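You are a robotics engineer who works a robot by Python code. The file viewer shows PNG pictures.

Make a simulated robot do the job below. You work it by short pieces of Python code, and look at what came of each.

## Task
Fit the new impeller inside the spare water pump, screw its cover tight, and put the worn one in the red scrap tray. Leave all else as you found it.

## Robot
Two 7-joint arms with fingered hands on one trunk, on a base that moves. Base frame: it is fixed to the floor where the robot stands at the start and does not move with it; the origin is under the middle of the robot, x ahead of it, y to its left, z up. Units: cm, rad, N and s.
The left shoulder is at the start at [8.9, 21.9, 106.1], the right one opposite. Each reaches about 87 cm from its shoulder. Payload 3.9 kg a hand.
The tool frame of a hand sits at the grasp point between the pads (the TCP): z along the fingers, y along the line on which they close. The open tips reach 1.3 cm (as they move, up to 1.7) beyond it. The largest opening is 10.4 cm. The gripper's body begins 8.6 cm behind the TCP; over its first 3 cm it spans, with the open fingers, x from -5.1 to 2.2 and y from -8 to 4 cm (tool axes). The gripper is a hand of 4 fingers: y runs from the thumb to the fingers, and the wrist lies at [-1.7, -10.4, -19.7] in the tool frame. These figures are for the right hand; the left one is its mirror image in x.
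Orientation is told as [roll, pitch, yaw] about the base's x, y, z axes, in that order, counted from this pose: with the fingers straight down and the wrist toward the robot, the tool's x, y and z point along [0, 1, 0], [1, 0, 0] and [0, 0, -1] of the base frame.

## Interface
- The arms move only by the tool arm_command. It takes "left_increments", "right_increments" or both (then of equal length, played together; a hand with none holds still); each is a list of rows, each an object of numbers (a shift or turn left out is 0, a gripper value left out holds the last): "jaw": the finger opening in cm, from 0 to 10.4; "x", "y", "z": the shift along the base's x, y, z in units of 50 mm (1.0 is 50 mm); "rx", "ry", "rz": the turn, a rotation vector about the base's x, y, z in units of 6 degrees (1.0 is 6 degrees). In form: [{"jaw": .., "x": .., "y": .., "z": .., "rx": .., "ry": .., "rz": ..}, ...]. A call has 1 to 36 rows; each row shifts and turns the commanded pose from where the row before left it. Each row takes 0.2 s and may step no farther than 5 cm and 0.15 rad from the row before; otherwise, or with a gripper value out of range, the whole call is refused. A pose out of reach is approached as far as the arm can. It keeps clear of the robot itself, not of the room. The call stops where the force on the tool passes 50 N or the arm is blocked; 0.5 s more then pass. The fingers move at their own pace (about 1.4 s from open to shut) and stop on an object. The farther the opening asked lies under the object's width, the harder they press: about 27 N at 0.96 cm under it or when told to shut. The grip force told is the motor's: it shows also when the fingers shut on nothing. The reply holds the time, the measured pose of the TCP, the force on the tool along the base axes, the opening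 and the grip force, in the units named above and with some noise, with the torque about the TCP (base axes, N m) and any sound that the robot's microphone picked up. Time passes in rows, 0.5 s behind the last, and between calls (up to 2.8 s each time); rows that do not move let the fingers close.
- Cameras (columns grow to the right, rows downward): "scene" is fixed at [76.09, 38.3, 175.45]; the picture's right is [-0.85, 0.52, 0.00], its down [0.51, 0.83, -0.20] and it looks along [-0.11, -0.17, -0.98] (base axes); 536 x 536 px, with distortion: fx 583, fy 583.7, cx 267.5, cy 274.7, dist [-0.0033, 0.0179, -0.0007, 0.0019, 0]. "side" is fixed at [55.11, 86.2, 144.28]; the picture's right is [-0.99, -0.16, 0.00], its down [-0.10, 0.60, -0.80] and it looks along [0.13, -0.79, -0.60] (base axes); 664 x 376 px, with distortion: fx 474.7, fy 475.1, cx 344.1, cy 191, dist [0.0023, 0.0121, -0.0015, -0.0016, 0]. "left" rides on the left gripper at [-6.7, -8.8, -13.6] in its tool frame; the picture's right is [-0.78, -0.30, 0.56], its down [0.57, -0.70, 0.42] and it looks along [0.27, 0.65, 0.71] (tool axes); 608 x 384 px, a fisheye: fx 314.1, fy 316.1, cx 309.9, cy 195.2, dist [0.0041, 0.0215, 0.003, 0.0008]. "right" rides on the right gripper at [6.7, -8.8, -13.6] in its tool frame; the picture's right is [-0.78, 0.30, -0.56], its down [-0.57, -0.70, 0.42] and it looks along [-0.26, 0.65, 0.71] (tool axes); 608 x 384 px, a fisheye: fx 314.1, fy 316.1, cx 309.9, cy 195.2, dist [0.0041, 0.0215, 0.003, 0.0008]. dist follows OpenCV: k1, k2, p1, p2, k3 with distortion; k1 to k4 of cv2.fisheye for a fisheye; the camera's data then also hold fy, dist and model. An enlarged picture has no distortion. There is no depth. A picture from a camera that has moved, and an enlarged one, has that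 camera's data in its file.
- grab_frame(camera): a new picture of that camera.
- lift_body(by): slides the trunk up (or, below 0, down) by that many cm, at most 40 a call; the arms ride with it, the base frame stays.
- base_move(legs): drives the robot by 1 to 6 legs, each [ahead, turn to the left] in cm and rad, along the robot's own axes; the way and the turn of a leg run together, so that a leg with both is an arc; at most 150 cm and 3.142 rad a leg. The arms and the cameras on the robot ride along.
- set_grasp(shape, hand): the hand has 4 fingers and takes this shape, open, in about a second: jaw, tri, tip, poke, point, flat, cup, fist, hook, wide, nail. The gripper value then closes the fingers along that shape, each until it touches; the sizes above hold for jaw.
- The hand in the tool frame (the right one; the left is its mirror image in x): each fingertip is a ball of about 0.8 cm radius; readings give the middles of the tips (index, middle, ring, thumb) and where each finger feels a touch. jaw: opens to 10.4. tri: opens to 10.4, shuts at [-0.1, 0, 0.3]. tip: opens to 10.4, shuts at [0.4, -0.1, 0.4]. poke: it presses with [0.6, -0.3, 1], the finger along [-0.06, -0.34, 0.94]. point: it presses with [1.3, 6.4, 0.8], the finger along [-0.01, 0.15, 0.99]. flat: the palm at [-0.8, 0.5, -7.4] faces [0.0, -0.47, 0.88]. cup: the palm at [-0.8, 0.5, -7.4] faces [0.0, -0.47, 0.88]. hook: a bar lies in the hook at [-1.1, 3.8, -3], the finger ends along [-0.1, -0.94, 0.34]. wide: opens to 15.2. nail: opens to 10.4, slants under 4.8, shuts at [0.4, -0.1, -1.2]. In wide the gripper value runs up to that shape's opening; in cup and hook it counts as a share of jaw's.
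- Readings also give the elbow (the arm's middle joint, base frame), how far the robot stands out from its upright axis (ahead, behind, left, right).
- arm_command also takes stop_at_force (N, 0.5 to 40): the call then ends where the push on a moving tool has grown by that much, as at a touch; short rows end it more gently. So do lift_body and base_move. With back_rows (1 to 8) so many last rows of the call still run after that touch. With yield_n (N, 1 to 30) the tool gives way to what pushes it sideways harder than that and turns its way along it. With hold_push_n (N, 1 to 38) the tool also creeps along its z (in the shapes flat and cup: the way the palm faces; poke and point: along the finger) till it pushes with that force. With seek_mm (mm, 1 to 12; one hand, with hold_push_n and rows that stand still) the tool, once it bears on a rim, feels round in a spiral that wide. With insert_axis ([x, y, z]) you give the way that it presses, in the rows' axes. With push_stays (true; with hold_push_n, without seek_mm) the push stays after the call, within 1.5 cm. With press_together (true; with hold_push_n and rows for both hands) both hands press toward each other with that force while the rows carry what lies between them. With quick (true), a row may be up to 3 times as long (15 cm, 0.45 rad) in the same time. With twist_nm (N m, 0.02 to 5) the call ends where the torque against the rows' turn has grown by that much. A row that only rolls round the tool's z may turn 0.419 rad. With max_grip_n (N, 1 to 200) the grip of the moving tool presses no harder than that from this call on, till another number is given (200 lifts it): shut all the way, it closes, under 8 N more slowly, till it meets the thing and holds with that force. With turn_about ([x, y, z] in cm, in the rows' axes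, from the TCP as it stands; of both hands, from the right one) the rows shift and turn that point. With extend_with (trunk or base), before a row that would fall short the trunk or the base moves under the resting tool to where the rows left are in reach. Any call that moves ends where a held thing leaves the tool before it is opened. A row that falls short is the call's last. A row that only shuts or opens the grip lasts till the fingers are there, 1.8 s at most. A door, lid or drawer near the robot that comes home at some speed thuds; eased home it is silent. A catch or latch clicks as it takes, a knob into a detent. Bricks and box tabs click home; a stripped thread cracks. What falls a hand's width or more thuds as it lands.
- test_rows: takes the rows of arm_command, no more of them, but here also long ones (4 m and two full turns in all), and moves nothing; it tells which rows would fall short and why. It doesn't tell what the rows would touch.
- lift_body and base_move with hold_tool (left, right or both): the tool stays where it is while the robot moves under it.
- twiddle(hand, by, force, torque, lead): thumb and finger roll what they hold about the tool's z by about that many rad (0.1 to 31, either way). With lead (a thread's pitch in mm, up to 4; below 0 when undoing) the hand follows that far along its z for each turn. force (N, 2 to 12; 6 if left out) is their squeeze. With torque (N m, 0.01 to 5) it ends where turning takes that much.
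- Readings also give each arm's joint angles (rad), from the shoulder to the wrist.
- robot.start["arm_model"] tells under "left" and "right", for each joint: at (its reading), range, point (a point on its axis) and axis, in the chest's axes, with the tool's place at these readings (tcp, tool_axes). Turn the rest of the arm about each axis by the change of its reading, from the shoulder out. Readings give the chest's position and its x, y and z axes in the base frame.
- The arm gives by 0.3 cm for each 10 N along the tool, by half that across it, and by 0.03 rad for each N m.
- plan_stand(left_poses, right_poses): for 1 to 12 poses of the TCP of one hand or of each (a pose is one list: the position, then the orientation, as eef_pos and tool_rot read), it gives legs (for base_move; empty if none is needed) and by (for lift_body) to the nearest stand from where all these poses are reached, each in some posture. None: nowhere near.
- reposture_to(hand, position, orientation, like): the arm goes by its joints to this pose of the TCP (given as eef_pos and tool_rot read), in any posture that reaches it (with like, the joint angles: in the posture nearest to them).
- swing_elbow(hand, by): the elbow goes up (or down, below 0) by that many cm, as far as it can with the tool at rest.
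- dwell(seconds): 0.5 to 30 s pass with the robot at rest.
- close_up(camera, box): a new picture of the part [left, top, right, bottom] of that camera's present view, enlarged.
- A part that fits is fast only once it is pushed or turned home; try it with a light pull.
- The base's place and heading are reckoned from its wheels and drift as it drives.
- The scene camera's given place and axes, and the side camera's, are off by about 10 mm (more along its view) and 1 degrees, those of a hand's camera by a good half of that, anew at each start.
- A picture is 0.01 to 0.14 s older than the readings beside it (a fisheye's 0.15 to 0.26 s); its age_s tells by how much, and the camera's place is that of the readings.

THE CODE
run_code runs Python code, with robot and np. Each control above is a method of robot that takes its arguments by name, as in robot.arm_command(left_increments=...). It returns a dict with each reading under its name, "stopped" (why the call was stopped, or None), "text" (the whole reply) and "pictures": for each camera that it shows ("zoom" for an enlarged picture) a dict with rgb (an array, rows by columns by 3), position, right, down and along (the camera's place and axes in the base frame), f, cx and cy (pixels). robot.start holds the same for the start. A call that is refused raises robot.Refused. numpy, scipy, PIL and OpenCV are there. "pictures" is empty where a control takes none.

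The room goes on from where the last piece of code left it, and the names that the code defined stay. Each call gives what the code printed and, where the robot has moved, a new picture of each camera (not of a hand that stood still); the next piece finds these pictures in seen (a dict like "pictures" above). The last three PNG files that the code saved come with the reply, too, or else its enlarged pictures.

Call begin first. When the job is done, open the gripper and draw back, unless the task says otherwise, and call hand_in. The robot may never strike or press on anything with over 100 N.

Request:
begin()

```text
The code runs in /workdir/runs/start0.
time_s: 0.0
left_eef_pos: [60.23, 18.78, 108.21]
left_tool_rot: [0.0, 0.0, -0.001]
left_ft_force: [1.0, 0.6, -0.6]
left_wrist_torque: [0.01, 0.03, 0.01]
left_width: 10.36
left_grip_force: 0.0
left_shape: jaw
left_fingertips: [[-1.18, 5.91, 0.23], [1.16, 6.0, 0.44], [3.54, 6.06, 0.04], [0.02, -6.0, 0.14]]
left_joint angles: [1.243, 1.072, -0.567, 1.895, 1.171, -1.752, 0.902]
left_elbow: [30.49, 41.42, 107.16]
right_eef_pos: [57.45, -25.71, 107.46]
right_tool_rot: [0.0, -0.001, 0.0]
right_ft_force: [-0.1, -0.2, 0.3]
right_wrist_torque: [0.01, -0.01, 0.03]
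right_width: 10.34
right_grip_force: 0.1
right_shape: jaw
right_fingertips: [[1.17, 5.87, 0.34], [-1.14, 5.94, 0.3], [-3.45, 5.85, 0.07], [0.0, -6.02, 0.12]]
right_joint angles: [1.162, 1.335, -0.466, 1.63, -1.805, 1.613, -2.655]
right_elbow: [24.52, -46.1, 109.1]
trunk travel left (down, up): [-50.0, 44.0]
robot x, y, heading: [0.0, -0.13, -0.0]
stands out: [67.9, 23.5, 49.2, 53.5]
chest position: [-0.07, -0.05, 104.74]
chest axes: [[1.0, 0.0, -0.0002], [0.0, 1.0, 0.0], [0.0002, 0.0, 1.0]]
at 0 s; pictures: scene, right, left, side
```

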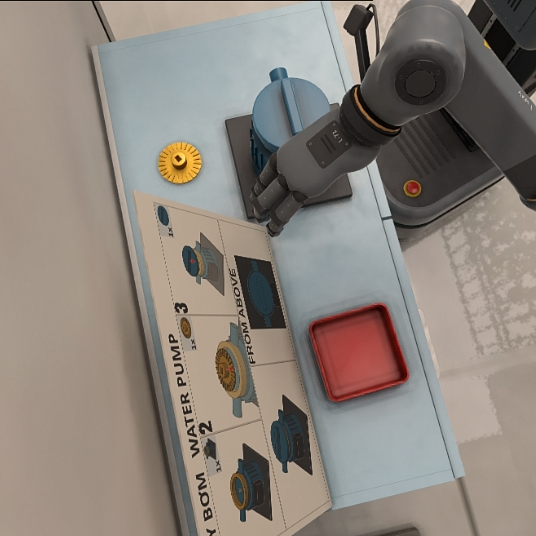

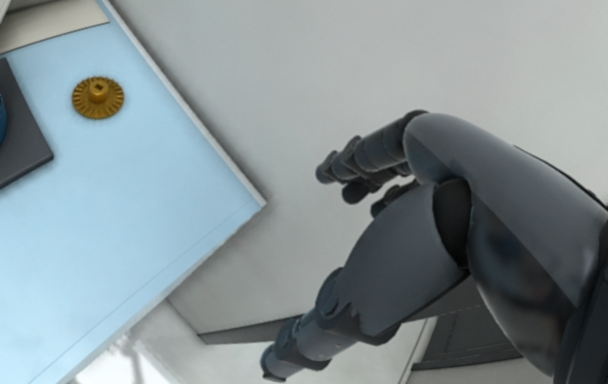

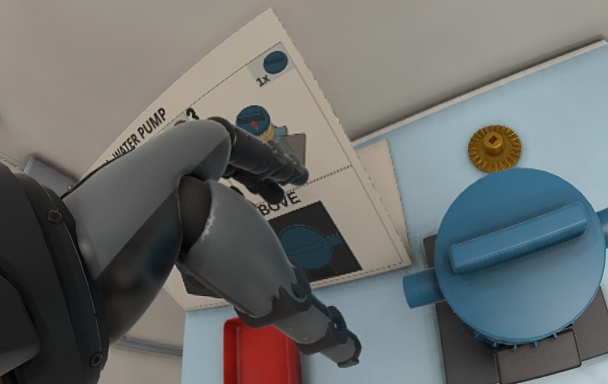

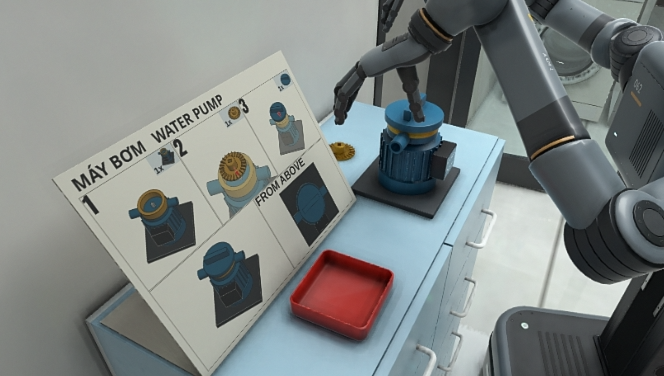

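```python
print(robot.start.keys())
for k,v in robot.start['pictures'].items():
    print(k,{a:b for a,b in v.items() if a!='rgb'})
print(robot.start['arm_model'])
r=robot.close_up(camera='side',box=[50,40,360,376])
r=robot.close_up(camera='side',box=[320,70,480,230])
r=robot.close_up(camera='scene',box=[140,50,360,270])
```

```text
dict_keys(['stopped', 'text', 'time_s', 'left_eef_pos', 'left_tool_rot', 'left_ft_force', 'left_wrist_torque', 'left_width', 'left_grip_force', 'left_shape', 'left_fingertips', 'left_joint angles', 'left_elbow', 'right_eef_pos', 'right_tool_rot', 'right_ft_force', 'right_wrist_torque', 'right_width', 'right_grip_force', 'right_shape', 'right_fingertips', 'right_joint angles', 'right_elbow', 'trunk travel left (down, up)', 'robot x, y, heading', 'stands out', 'chest position', 'chest axes', 'pictures', 'arm_model'])
scene {'position': array([ 76.09,  38.3 , 175.45]), 'right': array([-0.8512,  0.5249,  0.    ]), 'down': array([ 0.5138,  0.8333, -0.2041]), 'along': array([-0.1071, -0.1737, -0.9789]), 'f': 583.0, 'cx': 267.5, 'cy': 274.7, 'fy': 583.7, 'dist': array([-0.0033,  0.0179, -0.0007,  0.0019,  0.    ]), 'model': 'radial', 'age_s': 0.093}
right {'position': array([ 48.59, -19.01, 121.2 ]), 'right': array([ 0.2955, -0.776 ,  0.5573]), 'down': array([-0.7029, -0.5717, -0.4232]), 'along': array([ 0.647 , -0.2668, -0.7144]), 'f': 314.1, 'cx': 309.9, 'cy': 195.2, 'fy': 316.1, 'dist': array([0.0041, 0.0215, 0.003 , 0.0008]), 'model': 'fisheye', 'age_s': 0.22}
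left {'position': array([ 51.31,  12.02, 121.98]), 'right': array([-0.2963, -0.7758, -0.557 ]), 'down': array([-0.7022,  0.5723, -0.4236]), 'along': array([ 0.6473,  0.2656, -0.7144]), 'f': 314.1, 'cx': 309.9, 'cy': 195.2, 'fy': 316.1, 'dist': array([0.0041, 0.0215, 0.003 , 0.0008]), 'model': 'fisheye', 'age_s': 0.155}
side {'position': array([ 55.11,  86.2 , 144.28]), 'right': array([-0.9866, -0.1631,  0.    ]), 'down': array([-0.0984,  0.5952, -0.7976]), 'along': array([ 0.1301, -0.7869, -0.6032]), 'f': 474.7, 'cx': 344.1, 'cy': 191.0, 'fy': 475.1, 'dist': array([ 0.0023,  0.0121, -0.0015, -0.0016,  0.    ]), 'model': 'radial', 'age_s': 0.117}
{'left': {'at': [1.24285, 1.07181, -0.56723, 1.89473, 1.17146, -1.75214, 0.90321], 'range': [[-1.15192, 2.96706], [-0.40143, 2.56563], [-2.56563, 2.56563], [0.03491, 2.51327], [-2.86234, 2.86234], [-2.00713, 2.00713], [-3.00197, 3.00197]], 'point': [[6.98, 15.36, 0.01], [8.92, 21.9, 1.34], [14.81, 28.27, 1.21], [30.41, 41.44, 2.51], [37.04, 34.56, 8.55], [49.66, 20.47, 23.29], [52.97, 20.47, 18.9]], 'axis': [[0.0001, -0.9553, -0.2955], [0.322, -0.2797, 0.9045], [-0.6785, -0.7345, 0.0144], [0.3839, -0.3712, -0.8455], [-0.3779, 0.7723, -0.5106], [-0.627, -0.6193, -0.4726], [-0.6019, 0.0, 0.7985]], 'slides': [False, False, False, False, False, False, False], 'tcp': [60.11, 18.79, 3.64], 'tool_axes': [[-0.0001, 1.0, -0.0001], [1.0, 0.0001, 0.0002], [0.0002, -0.0001, -1.0]]}, 'right': {'at': [1.16204, 1.33465, -0.46548, 1.62961, -1.8045, 1.61216, -2.65534], 'range': [[-1.15192, 2.96706], [-0.40143, 2.56563], [-2.56563, 2.56563], [0.03491, 2.51327], [-2.86234, 2.86234], [-2.00713, 2.00713], [-3.00197, 3.00197]], 'point': [[6.98, -15.35, 0.01], [8.86, -21.94, 1.19], [12.93, -29.58, 1.71], [24.53, -46.18, 4.63], [33.47, -43.64, 11.07], [46.94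, -27.37, 22.43], [50.25, -27.36, 18.03]], 'axis': [[-0.0001, -0.9553, 0.2955], [-0.3973, -0.2712, -0.8767], [0.4687, -0.8813, 0.0602], [-0.5268, -0.2241, 0.8199], [0.6804, 0.4671, 0.5647], [-0.3737, 0.884, -0.2809], [0.6018, 0.0006, -0.7987]], 'slides': [False, False, False, False, False, False, False], 'tcp': [57.38, -25.68, 2.77], 'tool_axes': [[-0.0006, 1.0, 0.0004], [1.0, 0.0006, 0.0], [0.0, 0.0004, -1.0]]}}
at 0 s; pictures: 002_zoom.png, 003_zoom.png, 004_zoom.png
```

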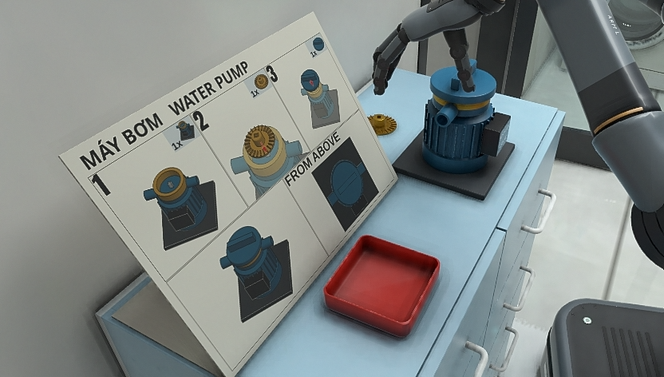

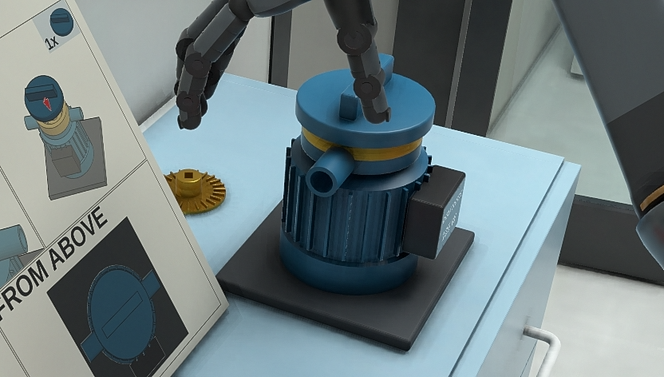

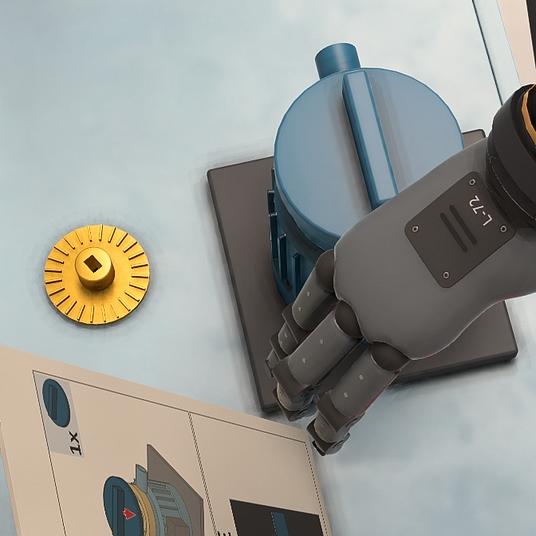

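```python
r=robot.close_up(camera='side',box=[110,130,230,280])
r=robot.close_up(camera='scene',box=[165,300,305,440])
r=robot.close_up(camera='scene',box=[150,200,290,340])
```

```text
at 0 s; pictures: 005_zoom.png, 006_zoom.png, 007_zoom.png
```

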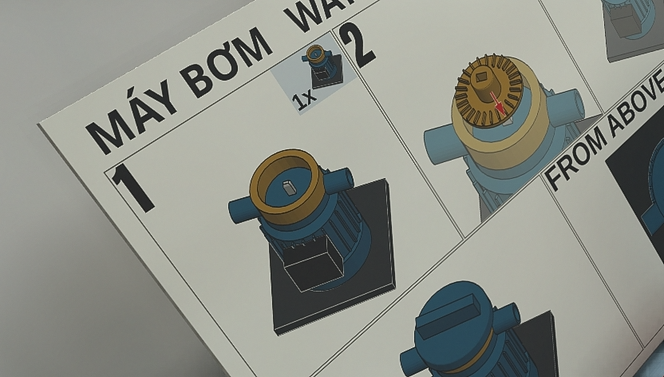

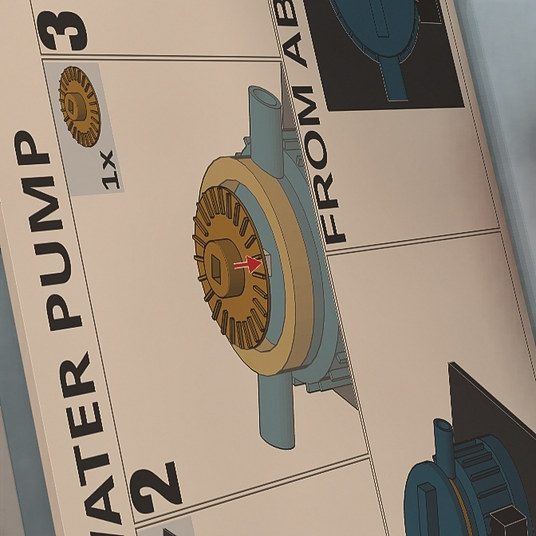

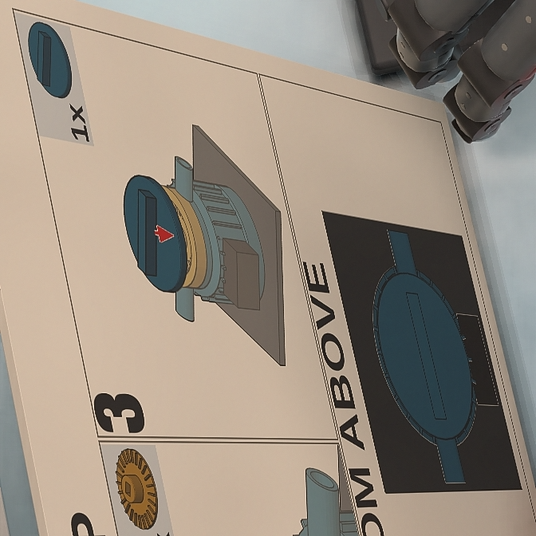

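```python
import cv2, numpy as np
from scipy.spatial.transform import Rotation as Rot
from PIL import Image, ImageDraw
np.set_printoptions(precision=3, suppress=True, linewidth=150)
def ray(p,u,v):
    fy=p.get('fy',p['f']); K=np.array([[p['f'],0,p['cx']],[0,fy,p['cy']],[0,0,1.]])
    pt=np.array([[[u,v]]],float)
    m=p.get('model')
    if m=='fisheye': x,y=cv2.fisheye.undistortPoints(pt,K,np.array(p['dist'],float))[0,0]
    elif p.get('dist') is not None and m=='radial': x,y=cv2.undistortPoints(pt,K,np.array(p['dist'],float))[0,0]
    else: x,y=(u-p['cx'])/p['f'],(v-p['cy'])/fy
    d=np.array(p['right'])*x+np.array(p['down'])*y+np.array(p['along'])
    return np.array(p['position'],float), d/np.linalg.norm(d)
def proj(p,X):
    X=np.atleast_2d(np.array(X,float))-np.array(p['position'])
    C=np.stack([X@p['right'],X@p['down'],X@p['along']],1)
    fy=p.get('fy',p['f']); K=np.array([[p['f'],0,p['cx']],[0,fy,p['cy']],[0,0,1.]])
    m=p.get('model')
    if m=='fisheye': return cv2.fisheye.projectPoints(C[None],np.zeros(3),np.zeros(3),K,np.array(p['dist'],float))[0][0]
    if m=='radial': return cv2.projectPoints(C,np.zeros(3),np.zeros(3),K,np.array(p['dist'],float))[0][:,0]
    return np.stack([p['cx']+p['f']*C[:,0]/C[:,2],p['cy']+fy*C[:,1]/C[:,2]],1)
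def tri(obs):
    A=np.zeros((3,3));b=np.zeros(3);R=[]
    for p,u,v in obs:
        o,d=ray(p,u,v);M=np.eye(3)-np.outer(d,d);A+=M;b+=M@o;R.append((o,M))
    X=np.linalg.solve(A,b)
    return X,[round(float(np.linalg.norm(M@(X-o))),2) for o,M in R]
def onz(p,u,v,z):
    o,d=ray(p,u,v);return o+d*(z-o[2])/d[2]
S=robot.start['pictures']
print('impeller hub top',tri([(S['scene'],178.5,158.5),(S['right'],99,87),(S['left'],494,140),(S['side'],341,145)]))
print(tri([(S['right'],99,87),(S['left'],494,140)]))
print('table corner',tri([(S['scene'],93,46),(S['right'],266,204),(S['left'],604,40)]))
print('plate corner',tri([(S['scene'],225,119),(S['right'],54,157)]))
print('plate corner',tri([(S['scene'],353,196),(S['side'],432,215)]))
print('tray corner',tri([(S['scene'],408,381),(S['side'],364,334)]))
def zoom(cam,box):
    r=robot.close_up(camera=cam,box=[int(b) for b in box]); return r['pictures']['zoom']
z1=zoom('left',[400,110,608,384]); print({a:b for a,b in z1.items() if a!='rgb'},z1['rgb'].shape)
z2=zoom('right',[40,50,160,140])
z3=zoom('side',[340,80,480,225])
```

```text
impeller hub top (array([69.682,  0.239, 90.632]), [0.77, 0.56, 0.31, 0.31])
(array([70.368,  0.231, 89.88 ]), [0.16, 0.16])
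table corner (array([ 71.833, -25.245,  88.572]), [0.88, 0.85, 1.02])
plate corner (array([59.635, -2.411, 89.412]), [0.56, 0.56])
plate corner (array([49.714, 19.733, 90.219]), [0.57, 0.57])
tray corner (array([58.39 , 47.129, 90.931]), [0.48, 0.48])
{'position': array([ 51.31,  12.02, 121.98]), 'right': array([-0.296, -0.776, -0.557]), 'down': array([-0.702,  0.572, -0.424]), 'along': array([ 0.647,  0.266, -0.714]), 'f': 439.2, 'cx': -107.7, 'cy': 172.1, 'age_s': 0.155} (608, 608, 3)
at 0 s; pictures: 008_zoom.png, 009_zoom.png, 010_zoom.png
```

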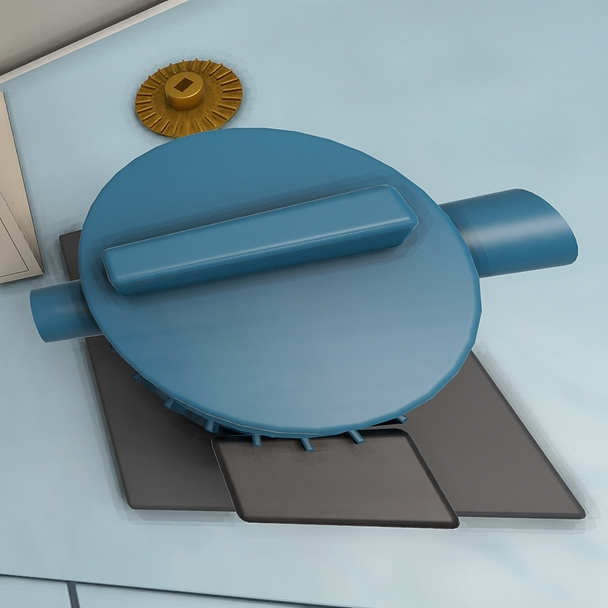

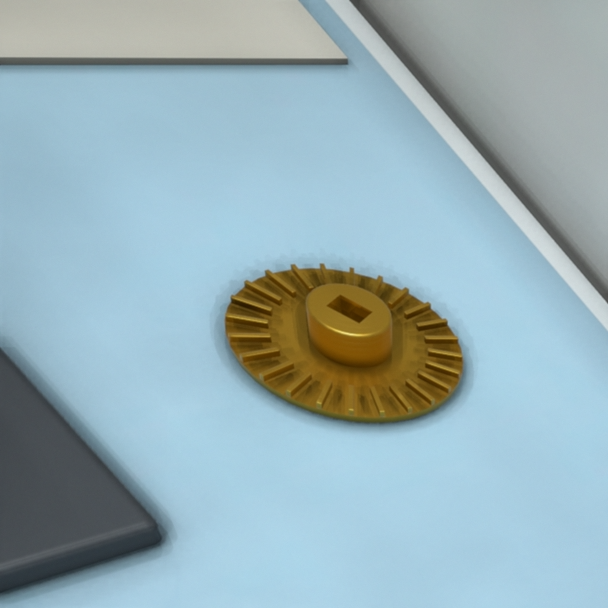

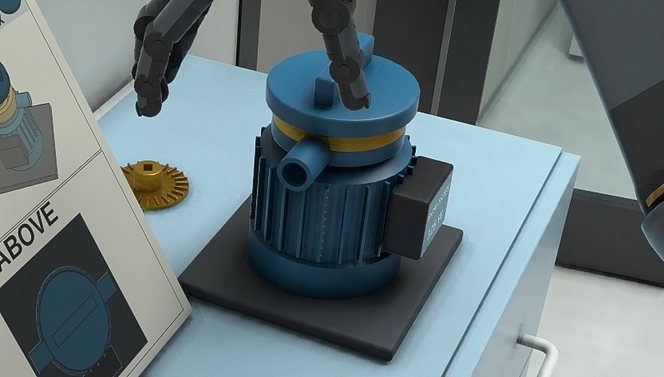

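```python
R0=np.array([[0,1,0],[1,0,0],[0,0,-1.]]).T
def Rof(rpy): return Rot.from_euler('xyz',rpy).as_matrix()@R0
last=robot.start
def pose(h,r=None):
    r=r or last
    return np.array(r[h+'_eef_pos'],float), np.array(r[h+'_tool_rot'],float)
cmd={h:[pose(h)[0],Rot.from_euler('xyz',pose(h)[1])] for h in('left','right')}
def show(r,hs=('left','right')):
    print('t',r.get('time_s'),'stopped:',r.get('stopped'))
    for h in hs:
        print(' ',h,'pos',r[h+'_eef_pos'],'rot',r[h+'_tool_rot'],'F',r[h+'_ft_force'],'T',r[h+'_wrist_torque'],'w',r[h+'_width'],'g',r[h+'_grip_force'])
        print('     q',r[h+'_joint angles'],'elbow',r[h+'_elbow'])
    for k in r:
        if 'sound' in k or 'touch' in k or 'heard' in k: print('  ',k,r[k])
def mkrows(dp,rv,jaw=None,step=3.0,rstep=0.12,n=None):
    dp=np.array(dp,float);rv=np.array(rv,float)
    if n is None: n=int(max(1,np.ceil(np.linalg.norm(dp)/step-1e-9),np.ceil(np.linalg.norm(rv)/rstep-1e-9)))
    rows=[]
    for i in range(n):
        d=dict(zip('xyz',(dp/n/5).tolist()));d.update(zip(('rx','ry','rz'),(rv/n/np.radians(6)).tolist()))
        if jaw is not None:d['jaw']=float(jaw)
        rows.append(d)
    return rows
def do(h,rows,quiet=False,**kw):
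    global last
    r=robot.arm_command(**{h+'_increments':rows},**kw);last=r
    if not quiet or r['stopped']: show(r,(h,))
    return r
def delta(h,p=None,rpy=None):
    p0,e0=pose(h)
    dp=np.zeros(3) if p is None else np.array(p,float)-p0
    rv=np.zeros(3) if rpy is None else (Rot.from_euler('xyz',rpy)*Rot.from_euler('xyz',e0).inv()).as_rotvec()
    return dp,rv
def goto(h,p=None,rpy=None,jaw=None,step=3.0,rstep=0.12,quiet=False,**kw):
    dp,rv=delta(h,p,rpy)
    return do(h,mkrows(dp,rv,jaw,step,rstep),quiet=quiet,**kw)
r=goto('left',[56,24,118])
print(r['text'])
```

```text
t 1.4 stopped: None
  left pos [56.04, 24.05, 118.06] rot [0.0, 0.0, -0.001] F [-0.2, 0.4, -0.3] T [-0.01, 0.01, 0.01] w 10.36 g 0.0
     q [1.461, 1.271, -0.569, 1.815, 1.433, -1.82, 0.812] elbow [27.17, 43.66, 113.66]
time_s: 1.4
left_eef_pos: [56.04, 24.05, 118.06]
left_tool_rot: [0.0, 0.0, -0.001]
left_ft_force: [-0.2, 0.4, -0.3]
left_wrist_torque: [-0.01, 0.01, 0.01]
left_width: 10.36
left_grip_force: 0.0
left_shape: jaw
left_fingertips: [[-1.18, 5.91, 0.23], [1.16, 6.0, 0.44], [3.54, 6.06, 0.04], [0.02, -6.0, 0.14]]
left_joint angles: [1.461, 1.271, -0.569, 1.815, 1.433, -1.82, 0.812]
left_elbow: [27.17, 43.66, 113.66]
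right_eef_pos: [57.49, -25.7, 107.45]
right_tool_rot: [0.0, -0.001, 0.0]
right_ft_force: [0.0, 0.3, 0.3]
right_wrist_torque: [0.01, 0.03, -0.02]
right_width: 10.34
right_grip_force: 0.0
right_shape: jaw
right_fingertips: [[1.17, 5.87, 0.34], [-1.14, 5.94, 0.3], [-3.49, 5.98, -0.04], [0.0, -6.02, 0.12]]
right_joint angles: [1.166, 1.333, -0.466, 1.627, -1.805, 1.614, -2.656]
right_elbow: [24.79, -46.19, 109.44]
left joints allow a turn about the tool's z of: [1.745, -1.92]
trunk travel left (down, up): [-50.0, 44.0]
robot x, y, heading: [0.0, -0.13, -0.0]
stands out: [65.2, 23.5, 51.2, 53.5]
chest position: [0.09, 0.08, 104.61]
chest axes: [[1.0, 0.0001, -0.0004], [-0.0001, 1.0, 0.0001], [0.0004, -0.0001, 1.0]]
at 1 s; pictures: scene, left, side
```

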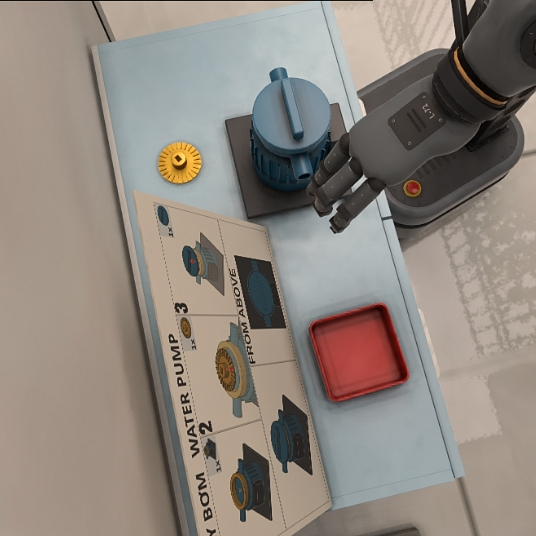

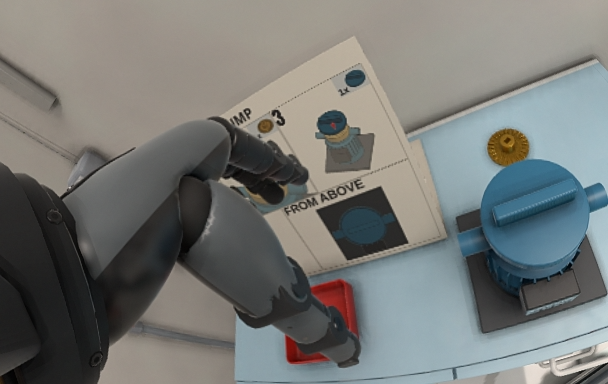

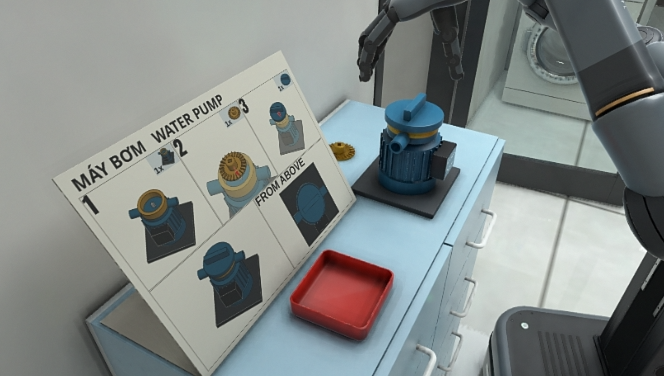

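```python
Z={}
Z['sc1']=zoom('scene',[215,55,365,225])
Z['si1']=zoom('side',[340,85,480,225])
Z['l1']=zoom('left',[445,115,608,340])
```

```text
at 1 s; pictures: 013_zoom.png, 014_zoom.png, 015_zoom.png
```

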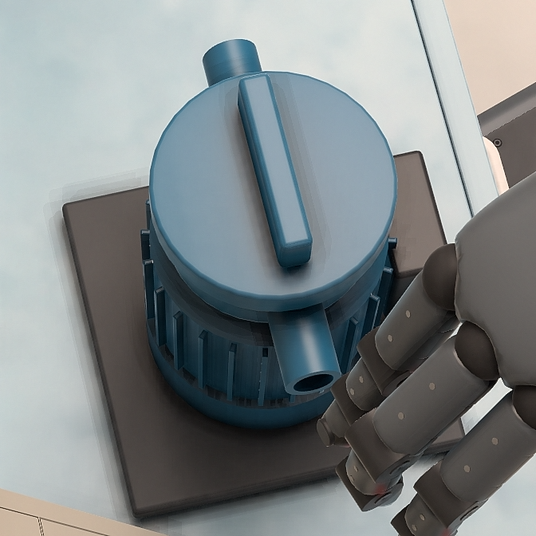

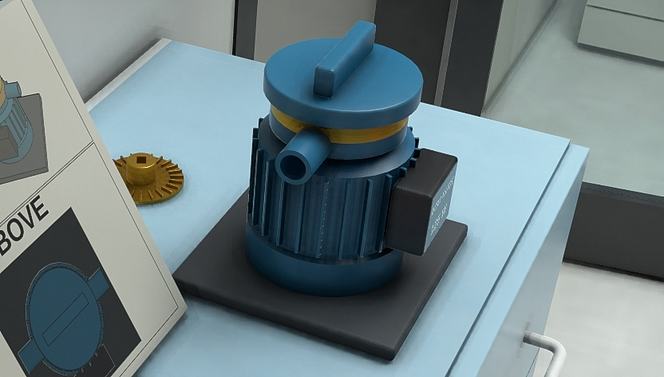

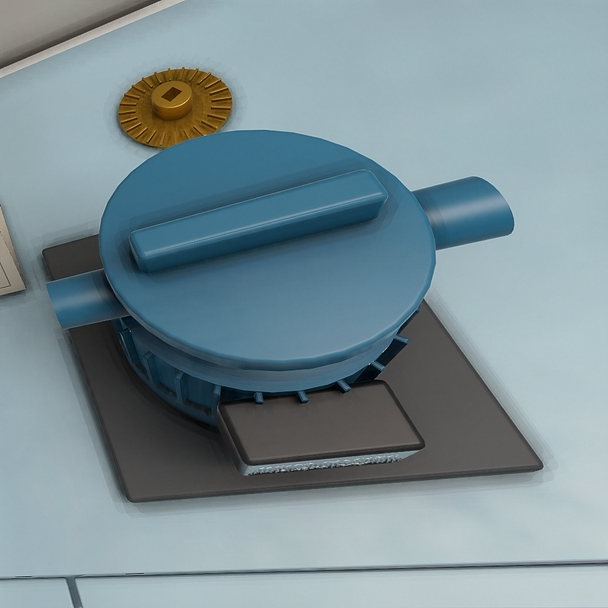

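```python
A=tri([(Z['sc1'],296,244),(Z['si1'],324,68),(Z['l1'],135,243),(z1,107,265)]);print(A)
B=tri([(Z['sc1'],255,77),(Z['si1'],366,22),(Z['l1'],378,182),(z1,402,202)]);print(B)
print('left only',tri([(Z['l1'],135,243),(z1,107,265)]),tri([(Z['l1'],378,182),(z1,402,202)]))
print('fixed only',tri([(Z['sc1'],296,244),(Z['si1'],324,68)]),tri([(Z['sc1'],255,77),(Z['si1'],366,22)]))
print('mid',(A[0]+B[0])/2,'len',np.linalg.norm(A[0]-B[0]),'ang',np.degrees(np.arctan2(*(A[0]-B[0])[[1,0]])))
print('plate', tri([(Z['sc1'],420,152),(Z['si1'],467,225),(Z['l1'],542,465),(z1,585,513)]))
print('plate', tri([(Z['si1'],390,350),(Z['l1'],128,498),(z1,129,505)]))
print('plate', tri([(Z['sc1'],135,513),(Z['si1'],172,278),(Z['l1'],42,250),(z1,60,236)]))
print('hub', tri([(Z['si1'],141,159),(Z['l1'],171,94),(z1,184,85),(z2,349,309)]))
print('hub', tri([(Z['l1'],171,94),(z1,184,85),(z2,349,309)]))
for zc in (103,104,105):
    P=np.array([onz(Z['sc1'],u,v,zc) for u,v in [(150,185),(398,185),(275,71),(273,295),(185,102),(360,104),(360,263),(188,265)]])
    Aa=np.c_[2*P[:,:2],np.ones(len(P))];s=np.linalg.lstsq(Aa,(P[:,:2]**2).sum(1),rcond=None)[0];print(zc,s[:2],np.sqrt(s[2]+s[0]**2+s[1]**2))
for u,v in [(333,296),(371,307),(364,323),(326,306)]: print(onz(z2,u,v,90))
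```

```text
(array([ 56.126,  12.398, 106.615]), [0.62, 0.38, 0.12, 0.35])
(array([ 53.755,   5.686, 106.923]), [0.64, 0.44, 0.05, 0.33])
left only (array([ 56.817,  12.131, 105.154]), [0.03, 0.03]) (array([ 54.653,   4.224, 103.803]), [0.0, 0.0])
fixed only (array([ 55.967,  12.631, 106.637]), [0.46, 0.46]) (array([ 53.529,   5.563, 106.688]), [0.5, 0.5])
mid [ 54.94    9.042 106.769] len 7.125386930221198 ang 70.54178629450008
plate (array([44.584,  4.538, 90.808]), [2.04, 0.62, 0.76, 1.17])
plate (array([50.208, 18.961, 89.222]), [0.04, 0.07, 0.04])
plate (array([65.253, 13.949, 89.889]), [0.62, 0.53, 0.06, 0.23])
hub (array([70.213,  0.289, 90.307]), [0.52, 0.34, 0.27, 0.24])
hub (array([70.401,  0.328, 89.744]), [0.11, 0.08, 0.18])
103 [53.711  8.173] 5.244853332889865
104 [54.02   8.589] 5.172460602277063
105 [54.329  9.005] 5.100067871664744
[70.511  0.86  90.   ]
[71.075 -0.085 90.   ]
[70.3   -0.461 90.   ]
[69.973  0.661 90.   ]
at 1 s; pictures: none, as the robot has not moved
```

```python
P1=dict(seen)
print('sheet top R',tri([(P1['scene'],135,191),(P1['side'],282,51),(P1['left'],356,37)]))
print('sheet bottom R',tri([(P1['scene'],268,227),(P1['side'],356,200),(P1['left'],446,238)]))
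print('sheet bottom L',tri([(P1['scene'],332,505),(P1['side'],208,375)]))
print('table front right',tri([(P1['scene'],330,1),(P1['side'],504,139)]))
for n,(u,v) in dict(tbr=(93,46),tbl=(183,535),tfr=(330,1),tfl=(465,476)).items(): print(n,onz(P1['scene'],u,v,88.7))
for u,v in [(307,322),(384,303),(410,380),(331,404)]: print(onz(P1['scene'],u,v,91.3))
```

```text
sheet top R (array([ 77.25 ,  11.937, 114.77 ]), [0.33, 0.7, 0.47])
sheet bottom R (array([63.566, 16.914, 89.711]), [0.82, 0.77, 0.19])
sheet bottom L (array([76.752, 55.738, 90.214]), [0.59, 0.59])
table front right (array([ 34.031, -10.99 ,  89.315]), [0.62, 0.62])
tbr [ 70.962 -25.157  88.7  ]
tbl [96.05  48.194 88.7  ]
tfr [ 33.036 -11.573  88.7  ]
tfl [58.092 62.354 88.7  ]
[65.683 32.33  91.3  ]
[54.634 35.874 91.3  ]
[57.679 46.978 91.3  ]
[69.034 43.891 91.3  ]
at 1 s; pictures: none, as the robot has not moved
```

```python
VIEWS={}
def camnow(cam):
    r=robot.grab_frame(camera=cam); return r['pictures'][cam], r
def zoomat(cam,X,rad,p=None):
    if p is None: p,_=camnow(cam)
    X=np.array(X,float)
    pts=X+rad*np.array([[1,0,0],[-1,0,0],[0,1,0],[0,-1,0],[0,0,1],[0,0,-1],[.7,.7,0],[-.7,.7,0],[.7,-.7,0],[-.7,-.7,0]])
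    uv=proj(p,pts);H,W=p['rgb'].shape[:2]
    b=[max(0,uv[:,0].min()),max(0,uv[:,1].min()),min(W,uv[:,0].max()),min(H,uv[:,1].max())]
    z=zoom(cam,b); z['cam']=cam
    if cam in('left','right'): z['tcp']=pose(cam)
    return z
r=goto('right',[57,-10,116],[0,0,0])
r=robot.dwell(seconds=0.5);last=r
Z['r1p']=zoomat('right',[55,9,104],7)
Z['r1i']=zoomat('right',[70.3,0.3,89.5],4.5)
```

```text
t 3.1 stopped: None
  right pos [56.83, -9.95, 115.89] rot [-0.001, 0.001, 0.0] F [0.1, 0.0, 0.4] T [0.01, -0.01, -0.03] w 10.34 g 0.0
     q [1.663, 0.972, -0.721, 1.436, -1.887, 1.81, -2.423] elbow [32.49, -36.12, 116.16]
at 4 s; pictures: scene, right, side, 019_zoom.png, 021_zoom.png
```

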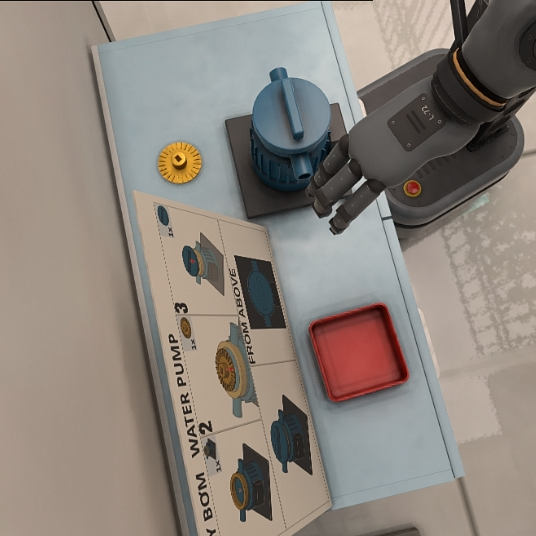

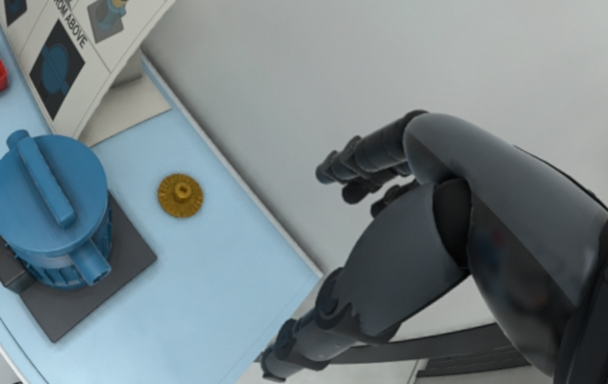

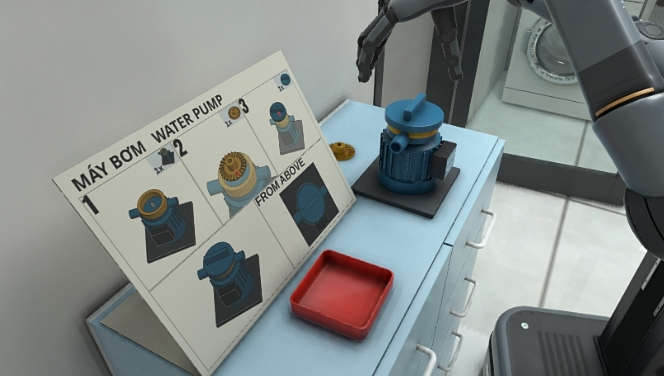

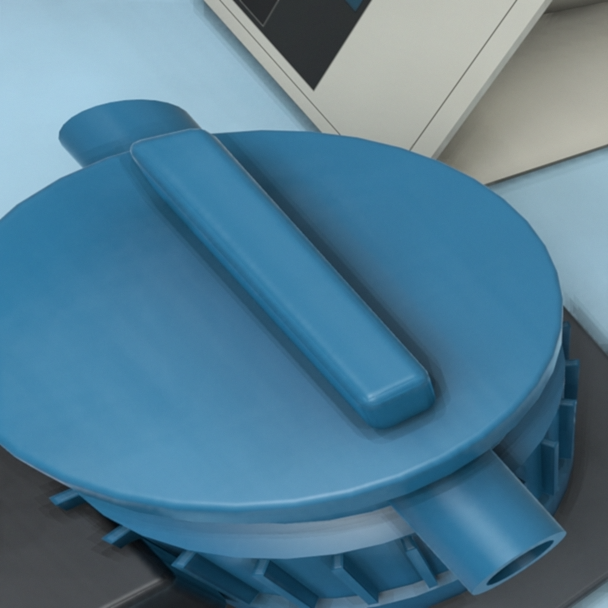

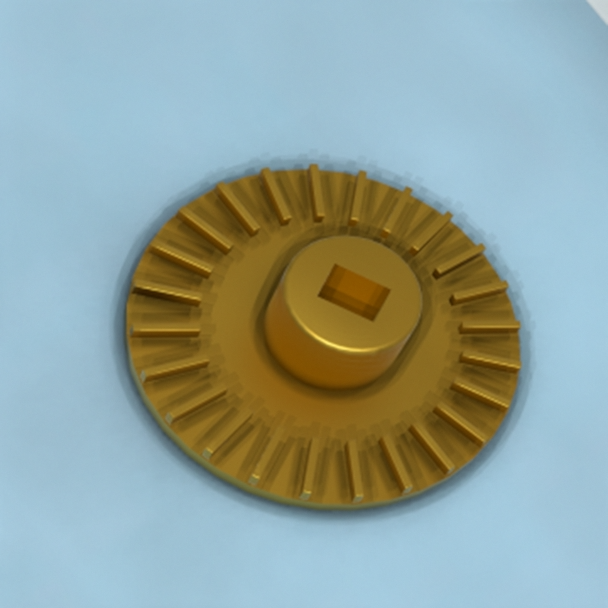

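```python
r=goto('right',[58,-7,114],[0,0,0.9])
r=robot.dwell(seconds=0.5);last=r
Z['r2p']=zoomat('right',[55,9,104],7)
Z['r2i']=zoomat('right',[70.3,0.3,89.5],4.5)
```

```text
t 5.1 stopped: None
  right pos [57.75, -7.89, 114.61] rot [-0.004, 0.004, 0.616] F [-0.3, -0.6, 0.3] T [0.03, 0.0, 0.0] w 10.34 g 0.1
     q [1.597, 0.983, -0.738, 1.335, -1.583, 1.573, -3.016] elbow [32.63, -36.73, 114.62]
at 6 s; pictures: scene, right, side, 026_zoom.png, 028_zoom.png
```

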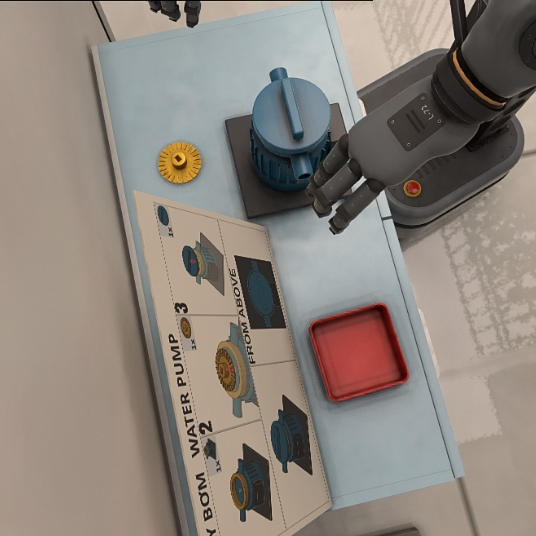

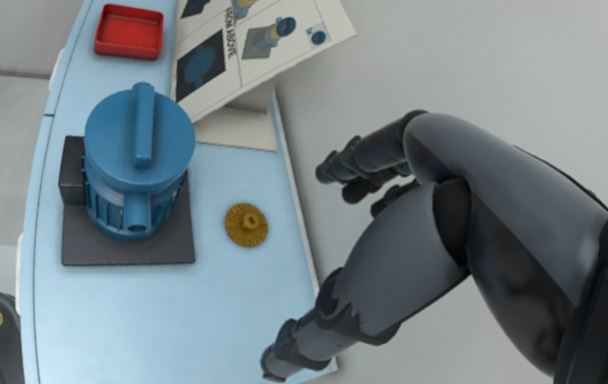

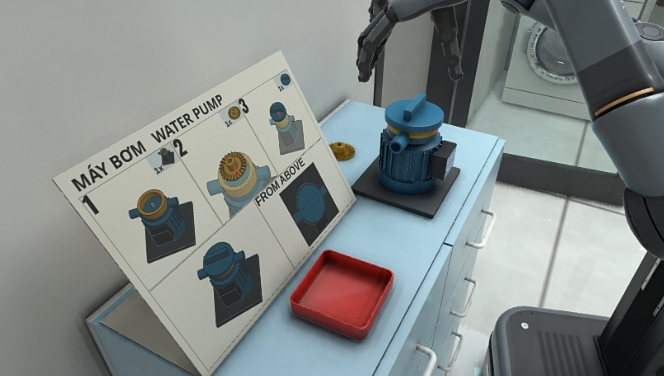

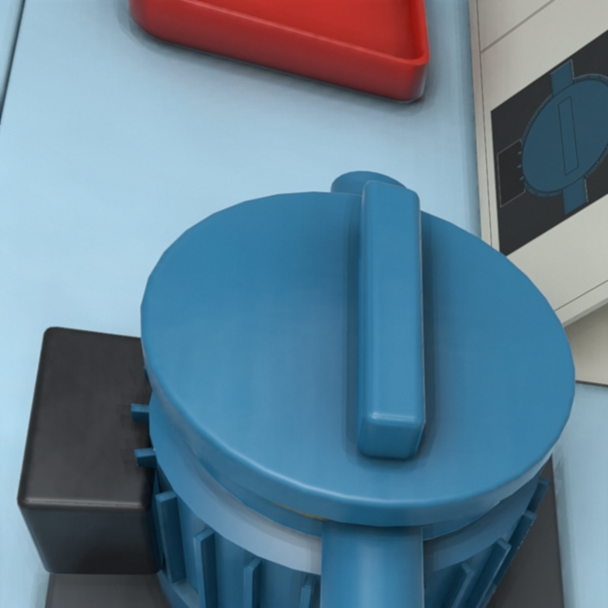

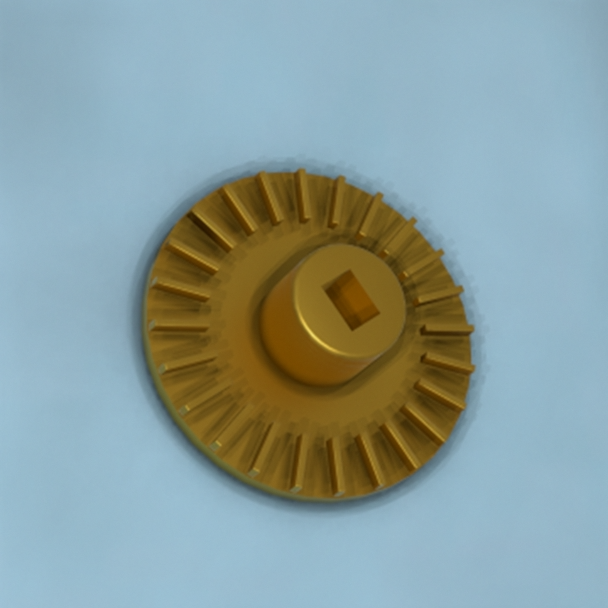

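```python
print(r['text'])
AM=robot.start['arm_model']
def fk(h,q,r=None,pts=False):
    r=r or last
    m=AM[h];Rm=np.eye(3);t=np.zeros(3);P=[]
    for i in range(7):
        a=np.array(m['axis'][i]);a=a/np.linalg.norm(a);p=np.array(m['point'][i])
        P.append(Rm@p+t)
        Ri=Rot.from_rotvec(a*(q[i]-m['at'][i])).as_matrix()
        t=Rm@(p-Ri@p)+t;Rm=Rm@Ri
    C=np.array(r['chest axes']).T;c=np.array(r['chest position'])
    pos=C@(Rm@np.array(m['tcp'])+t)+c;Rt=C@Rm@np.array(m['tool_axes']).T
    if pts: return pos,Rt,np.array([C@p+c for p in P])
    return pos,Rt
for h in('left','right'):
    p,Rt=fk(h,last[h+'_joint angles']);print(p,pose(h)[0],Rot.from_matrix(Rt@R0.T).as_euler('xyz'))
from scipy.optimize import least_squares
def ik(h,p,rpy,q0,w=0.02,dz=0):
    lo,hi=np.array(AM[h]['range']).T;Rd=Rof(rpy);p=np.array(p,float)-[0,0,dz]
    def f(q):
        pp,Rt=fk(h,q);return np.r_[(pp-p)/10,Rot.from_matrix(Rt@Rd.T).as_rotvec()*2,w*(q-q0)]
    s=least_squares(f,np.clip(q0,lo+.02,hi-.02),bounds=(lo+.01,hi-.01))
    return s.x,np.linalg.norm(s.fun[:6])
for h,q0 in(('left',np.array(last['left_joint angles'])),('right',np.array([1.6,0.98,-0.74,1.4,1.25,-1.8,0.7])),('right',np.array(last['right_joint angles']))):
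    print(h)
    for sg in(1,-1):
        q=q0.copy()
        for y in np.arange(0,3.3,0.4)*sg:
            q,e=ik(h,[55,9,106],[0,0,y],q,w=0.01)
            print('  %.1f'%y,q,'%.3f'%e,fk(h,q,pts=True)[2][3])
            if e>0.05:break
```

```text
time_s: 5.6
left_eef_pos: [55.97, 24.03, 118.08]
left_tool_rot: [0.0, 0.0, -0.001]
left_ft_force: [0.1, 0.1, 0.7]
left_mean force: [-0.01, 0.12, -0.03]
left_wrist_torque: [0.01, -0.03, 0.02]
left_width: 10.36
left_grip_force: 0.1
left_shape: jaw
left_fingertips: [[-1.18, 5.91, 0.23], [1.16, 6.0, 0.44], [3.54, 6.06, 0.04], [0.02, -6.0, 0.14]]
left_joint angles: [1.457, 1.271, -0.569, 1.815, 1.429, -1.819, 0.812]
left_elbow: [26.8, 43.63, 113.9]
right_eef_pos: [57.78, -7.9, 114.59]
right_tool_rot: [-0.002, 0.003, 0.613]
right_ft_force: [-0.3, 0.5, -0.4]
right_mean force: [0.25, 0.14, 0.05]
right_wrist_torque: [-0.02, -0.01, 0.0]
right_width: 10.34
right_grip_force: 0.0
right_shape: jaw
right_fingertips: [[1.17, 5.87, 0.34], [-1.14, 5.94, 0.3], [-3.49, 5.98, -0.04], [0.0, -6.02, 0.12]]
right_joint angles: [1.595, 0.983, -0.738, 1.337, -1.583, 1.573, -3.012]
right_elbow: [32.63, -36.73, 114.62]
trunk travel left (down, up): [-50.0, 44.0]
robot x, y, heading: [0.0, -0.13, -0.0]
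stands out: [66.1, 23.5, 51.3, 44.6]
chest position: [-0.08, -0.05, 104.53]
chest axes: [[1.0, 0.0, 0.0], [0.0, 1.0, 0.0], [0.0, 0.0, 1.0]]
[ 55.934  24.1   117.948] [ 55.97  24.03 118.08] [-0.    -0.     0.002]
[ 57.649  -8.005 114.412] [ 57.78  -7.9  114.59] [-0.001  0.005  0.612]
left
  0.0 [ 1.387  1.027 -0.77   2.079  1.217 -1.76   1.222] 0.000 [ 31.901  39.267 109.362]
  0.4 [ 1.479  0.93  -0.863  2.021  1.168 -1.997  1.601] 0.000 [ 33.722  36.326 110.479]
  0.8 [ 1.816  0.957 -1.229  1.92   1.433 -1.997  2.033] 0.000 [ 32.534  34.189 118.162]
  1.2 [ 2.084  0.865 -1.531  1.747  1.724 -1.997  2.372] 0.000 [ 31.302  29.934 123.588]
  1.6 [ 2.263  0.714 -1.785  1.521  2.032 -1.997  2.627] 0.000 [ 30.169  24.771 126.786]
  2.0 [ 2.391  0.514 -2.083  1.252  2.399 -1.997  2.795] 0.000 [ 29.01   18.721 128.179]
  2.4 [ 2.472  0.3   -2.465  1.033  2.852 -1.997  2.919] 0.080 [ 27.95   13.116 127.758]
  -0.0 [ 1.387  1.027 -0.77   2.079  1.217 -1.76   1.222] 0.000 [ 31.901  39.267 109.362]
  -0.4 [ 1.288  1.067 -0.651  2.062  1.343 -1.579  0.804] 0.000 [ 30.727  40.898 107.794]
  -0.8 [ 1.224  1.038 -0.544  1.97   1.529 -1.511  0.353] 0.000 [ 30.788  40.901 106.264]
  -1.2 [ 1.218  0.953 -0.472  1.815  1.72  -1.575 -0.088] 0.000 [ 32.067  39.31  105.235]
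  -1.6 [ 1.267  0.841 -0.442  1.619  1.869 -1.736 -0.484] 0.000 [ 33.938  36.51  105.178]
  -2.0 [ 1.35   0.721 -0.441  1.404  1.965 -1.948 -0.834] 0.000 [ 35.749  32.927 106.106]
  -2.4 [ 1.62   0.778 -0.859  1.173  2.283 -1.997 -1.303] 0.000 [ 35.539  31.442 113.042]
  -2.8 [ 2.14   0.665 -1.846  0.937  2.852 -1.997 -2.038] 0.043 [ 32.682  24.357 123.595]
  -3.2 [ 2.279  0.591 -2.06   1.027  2.852 -1.997 -2.484] 0.211 [ 30.993  21.615 126.135]
right
  0.0 [ 1.626  0.495 -0.94   1.723  1.065 -1.842  1.394] 0.000 [ 37.64  -23.834 110.761]
  0.4 [ 1.544  0.565 -0.863  1.777  1.131 -1.649  1.015] 0.000 [ 37.49  -26.561 109.174]
  0.8 [ 1.478  0.58  -0.77   1.745  1.275 -1.522  0.585] 0.000 [ 37.379 -27.686 107.628]
  1.2 [ 1.45   0.536 -0.675  1.625  1.467 -1.507  0.122] 0.000 [ 37.556 -26.891 106.658]
  1.6 [ 1.477  0.448 -0.6    1.422  1.648 -1.609 -0.332] 0.000 [ 37.893 -24.354 106.839]
  2.0 [ 1.564  0.332 -0.552  1.144  1.774 -1.793 -0.763] 0.000 [ 37.916 -20.433 108.552]
  2.4 [ 1.749  0.205 -0.596  0.745  1.875 -1.997 -1.232] 0.000 [ 36.652 -15.211 112.719]
  2.8 [ 2.07   0.196 -1.454  0.486  2.636 -1.997 -1.815] 0.187 [ 33.513 -11.653 118.983]
  -0.0 [ 1.626  0.495 -0.94   1.723  1.065 -1.842  1.394] 0.000 [ 37.64  -23.834 110.761]
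  -0.4 [ 1.754  0.428 -1.05   1.598  1.143 -1.997  1.761] 0.000 [ 37.17  -20.729 113.636]
  -0.8 [ 2.012  0.392 -1.313  1.411  1.481 -1.997  2.126] 0.000 [ 34.7   -17.4   119.793]
  -1.2 [ 2.229  0.246 -1.592  1.117  1.856 -1.997  2.361] 0.000 [ 31.274 -11.863 123.091]
  -1.6 [ 2.459 -0.181 -2.461  0.57   2.763 -1.997  2.296] 0.037 [ 25.619  -1.666 120.545]
  -2.0 [ 2.474 -0.085 -2.375  0.67   2.852 -1.997  2.714] 0.317 [ 25.975  -3.422 122.512]
right
  0.0 [ 1.776  0.567 -0.977  1.371 -1.974  1.699 -2.046] 0.000 [ 36.51  -24.425 115.576]
  0.4 [ 1.672  0.631 -0.899  1.414 -1.878  1.525 -2.438] 0.000 [ 36.713 -27.169 113.305]
  0.8 [ 1.574  0.628 -0.813  1.363 -1.733  1.428 -2.898] 0.000 [ 37.012 -28.064 110.709]
  1.2 [ 1.621  0.737 -0.952  1.472 -1.567  1.257 -2.992] 0.554 [ 36.049 -30.404 112.524]
  -0.0 [ 1.776  0.567 -0.977  1.371 -1.974  1.699 -2.046] 0.000 [ 36.51  -24.425 115.576]
  -0.4 [ 1.862  0.454 -1.034  1.235 -2.025  1.898 -1.724] 0.000 [ 36.174 -20.515 116.967]
  -0.8 [ 2.016  0.349 -1.233  1.003 -1.869  1.997 -1.426] 0.000 [ 34.507 -16.2   119.742]
  -1.2 [ 2.237  0.191 -1.719  0.685 -1.374  1.997 -1.208] 0.000 [ 31.127 -10.48  122.374]
  -1.6 [ 2.401 -0.018 -2.556  0.51  -0.495  1.997 -1.072] 0.104 [ 28.299  -5.782 122.217]
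at 6 s; pictures: none, as the robot has not moved
```

```python
r=goto('right',[42,-30,120],[0,0,0.3])
q,e=ik('right',[42,-30,120],[0,0,0.3],np.array([1.3,1.2,-0.6,1.9,1.3,-1.7,0.6]));print(q,e)
try:
    r=robot.reposture_to(hand='right',position=[42,-30,120],orientation=[0,0,0.3],like=q.tolist());last=r;show(r)
except robot.Refused as ex: print('refused',ex)
```

```text
t 8.0 stopped: None
  right pos [41.93, -30.12, 120.0] rot [0.002, -0.002, 0.295] F [-0.1, 0.3, 0.2] T [0.02, 0.0, -0.06] w 10.36 g 0.2
     q [1.138, 1.812, -0.281, 1.672, -1.19, 1.686, -3.007] elbow [12.69, -48.72, 116.01]
[ 0.994  1.421  0.187  2.034  1.784 -1.997  0.589] 0.0004072601499553608
t 14.0 stopped: None
  left pos [55.98, 24.01, 118.07] rot [0.0, 0.0, -0.001] F [-0.1, 0.2, -0.1] T [0.02, 0.01, -0.01] w 10.36 g 0.0
     q [1.457, 1.271, -0.569, 1.815, 1.429, -1.819, 0.812] elbow [26.84, 43.75, 113.53]
  right pos [42.01, -30.0, 120.15] rot [0.0, -0.005, 0.302] F [-0.4, 0.5, 1.3] T [0.01, -0.03, -0.03] w 10.37 g 0.1
     q [0.628, 1.957, 0.286, 1.979, 2.122, -1.562, 0.417] elbow [8.72, -48.57, 117.59]
at 14 s; pictures: scene, right, side
```

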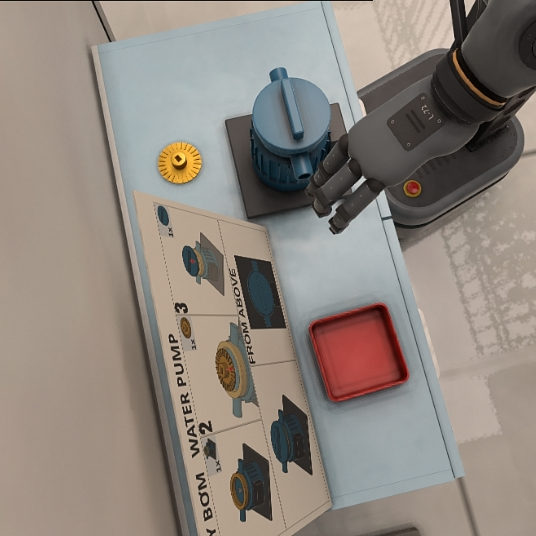

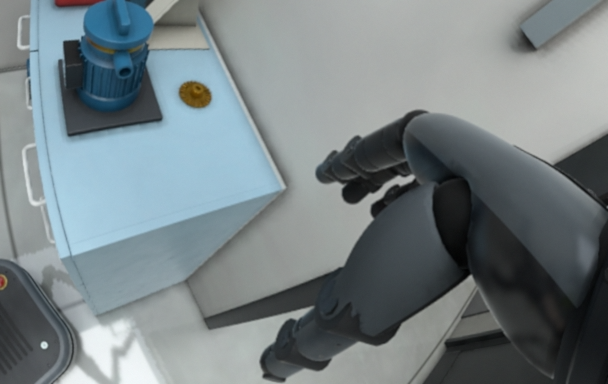

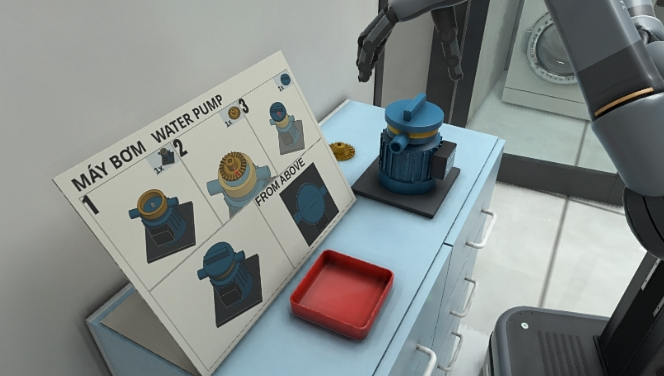

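```python
r=goto('left',[52,32,118],quiet=True)
r=goto('right',[56,-14,116],[0,0,1.0],quiet=True)
r=goto('right',[64,-2,114],[0,0,1.6])
r=robot.dwell(seconds=0.5);last=r
Z['r3p']=zoomat('right',[55,9,104],7)
Z['r3i']=zoomat('right',[70.3,0.3,89.5],4.5)
```

```text
t 18.1 stopped: None
  right pos [55.93, -14.2, 116.0] rot [0.003, 0.007, 0.999] F [0.8, 0.2, -0.4] T [0.0, 0.01, -0.01] w 10.37 g 0.0
     q [-0.955, 2.566, 1.587, 1.372, 2.34, -1.323, -0.278] elbow [22.28, -37.7, 123.02]
at 19 s; pictures: scene, right, left, side, 038_zoom.png, 040_zoom.png
```

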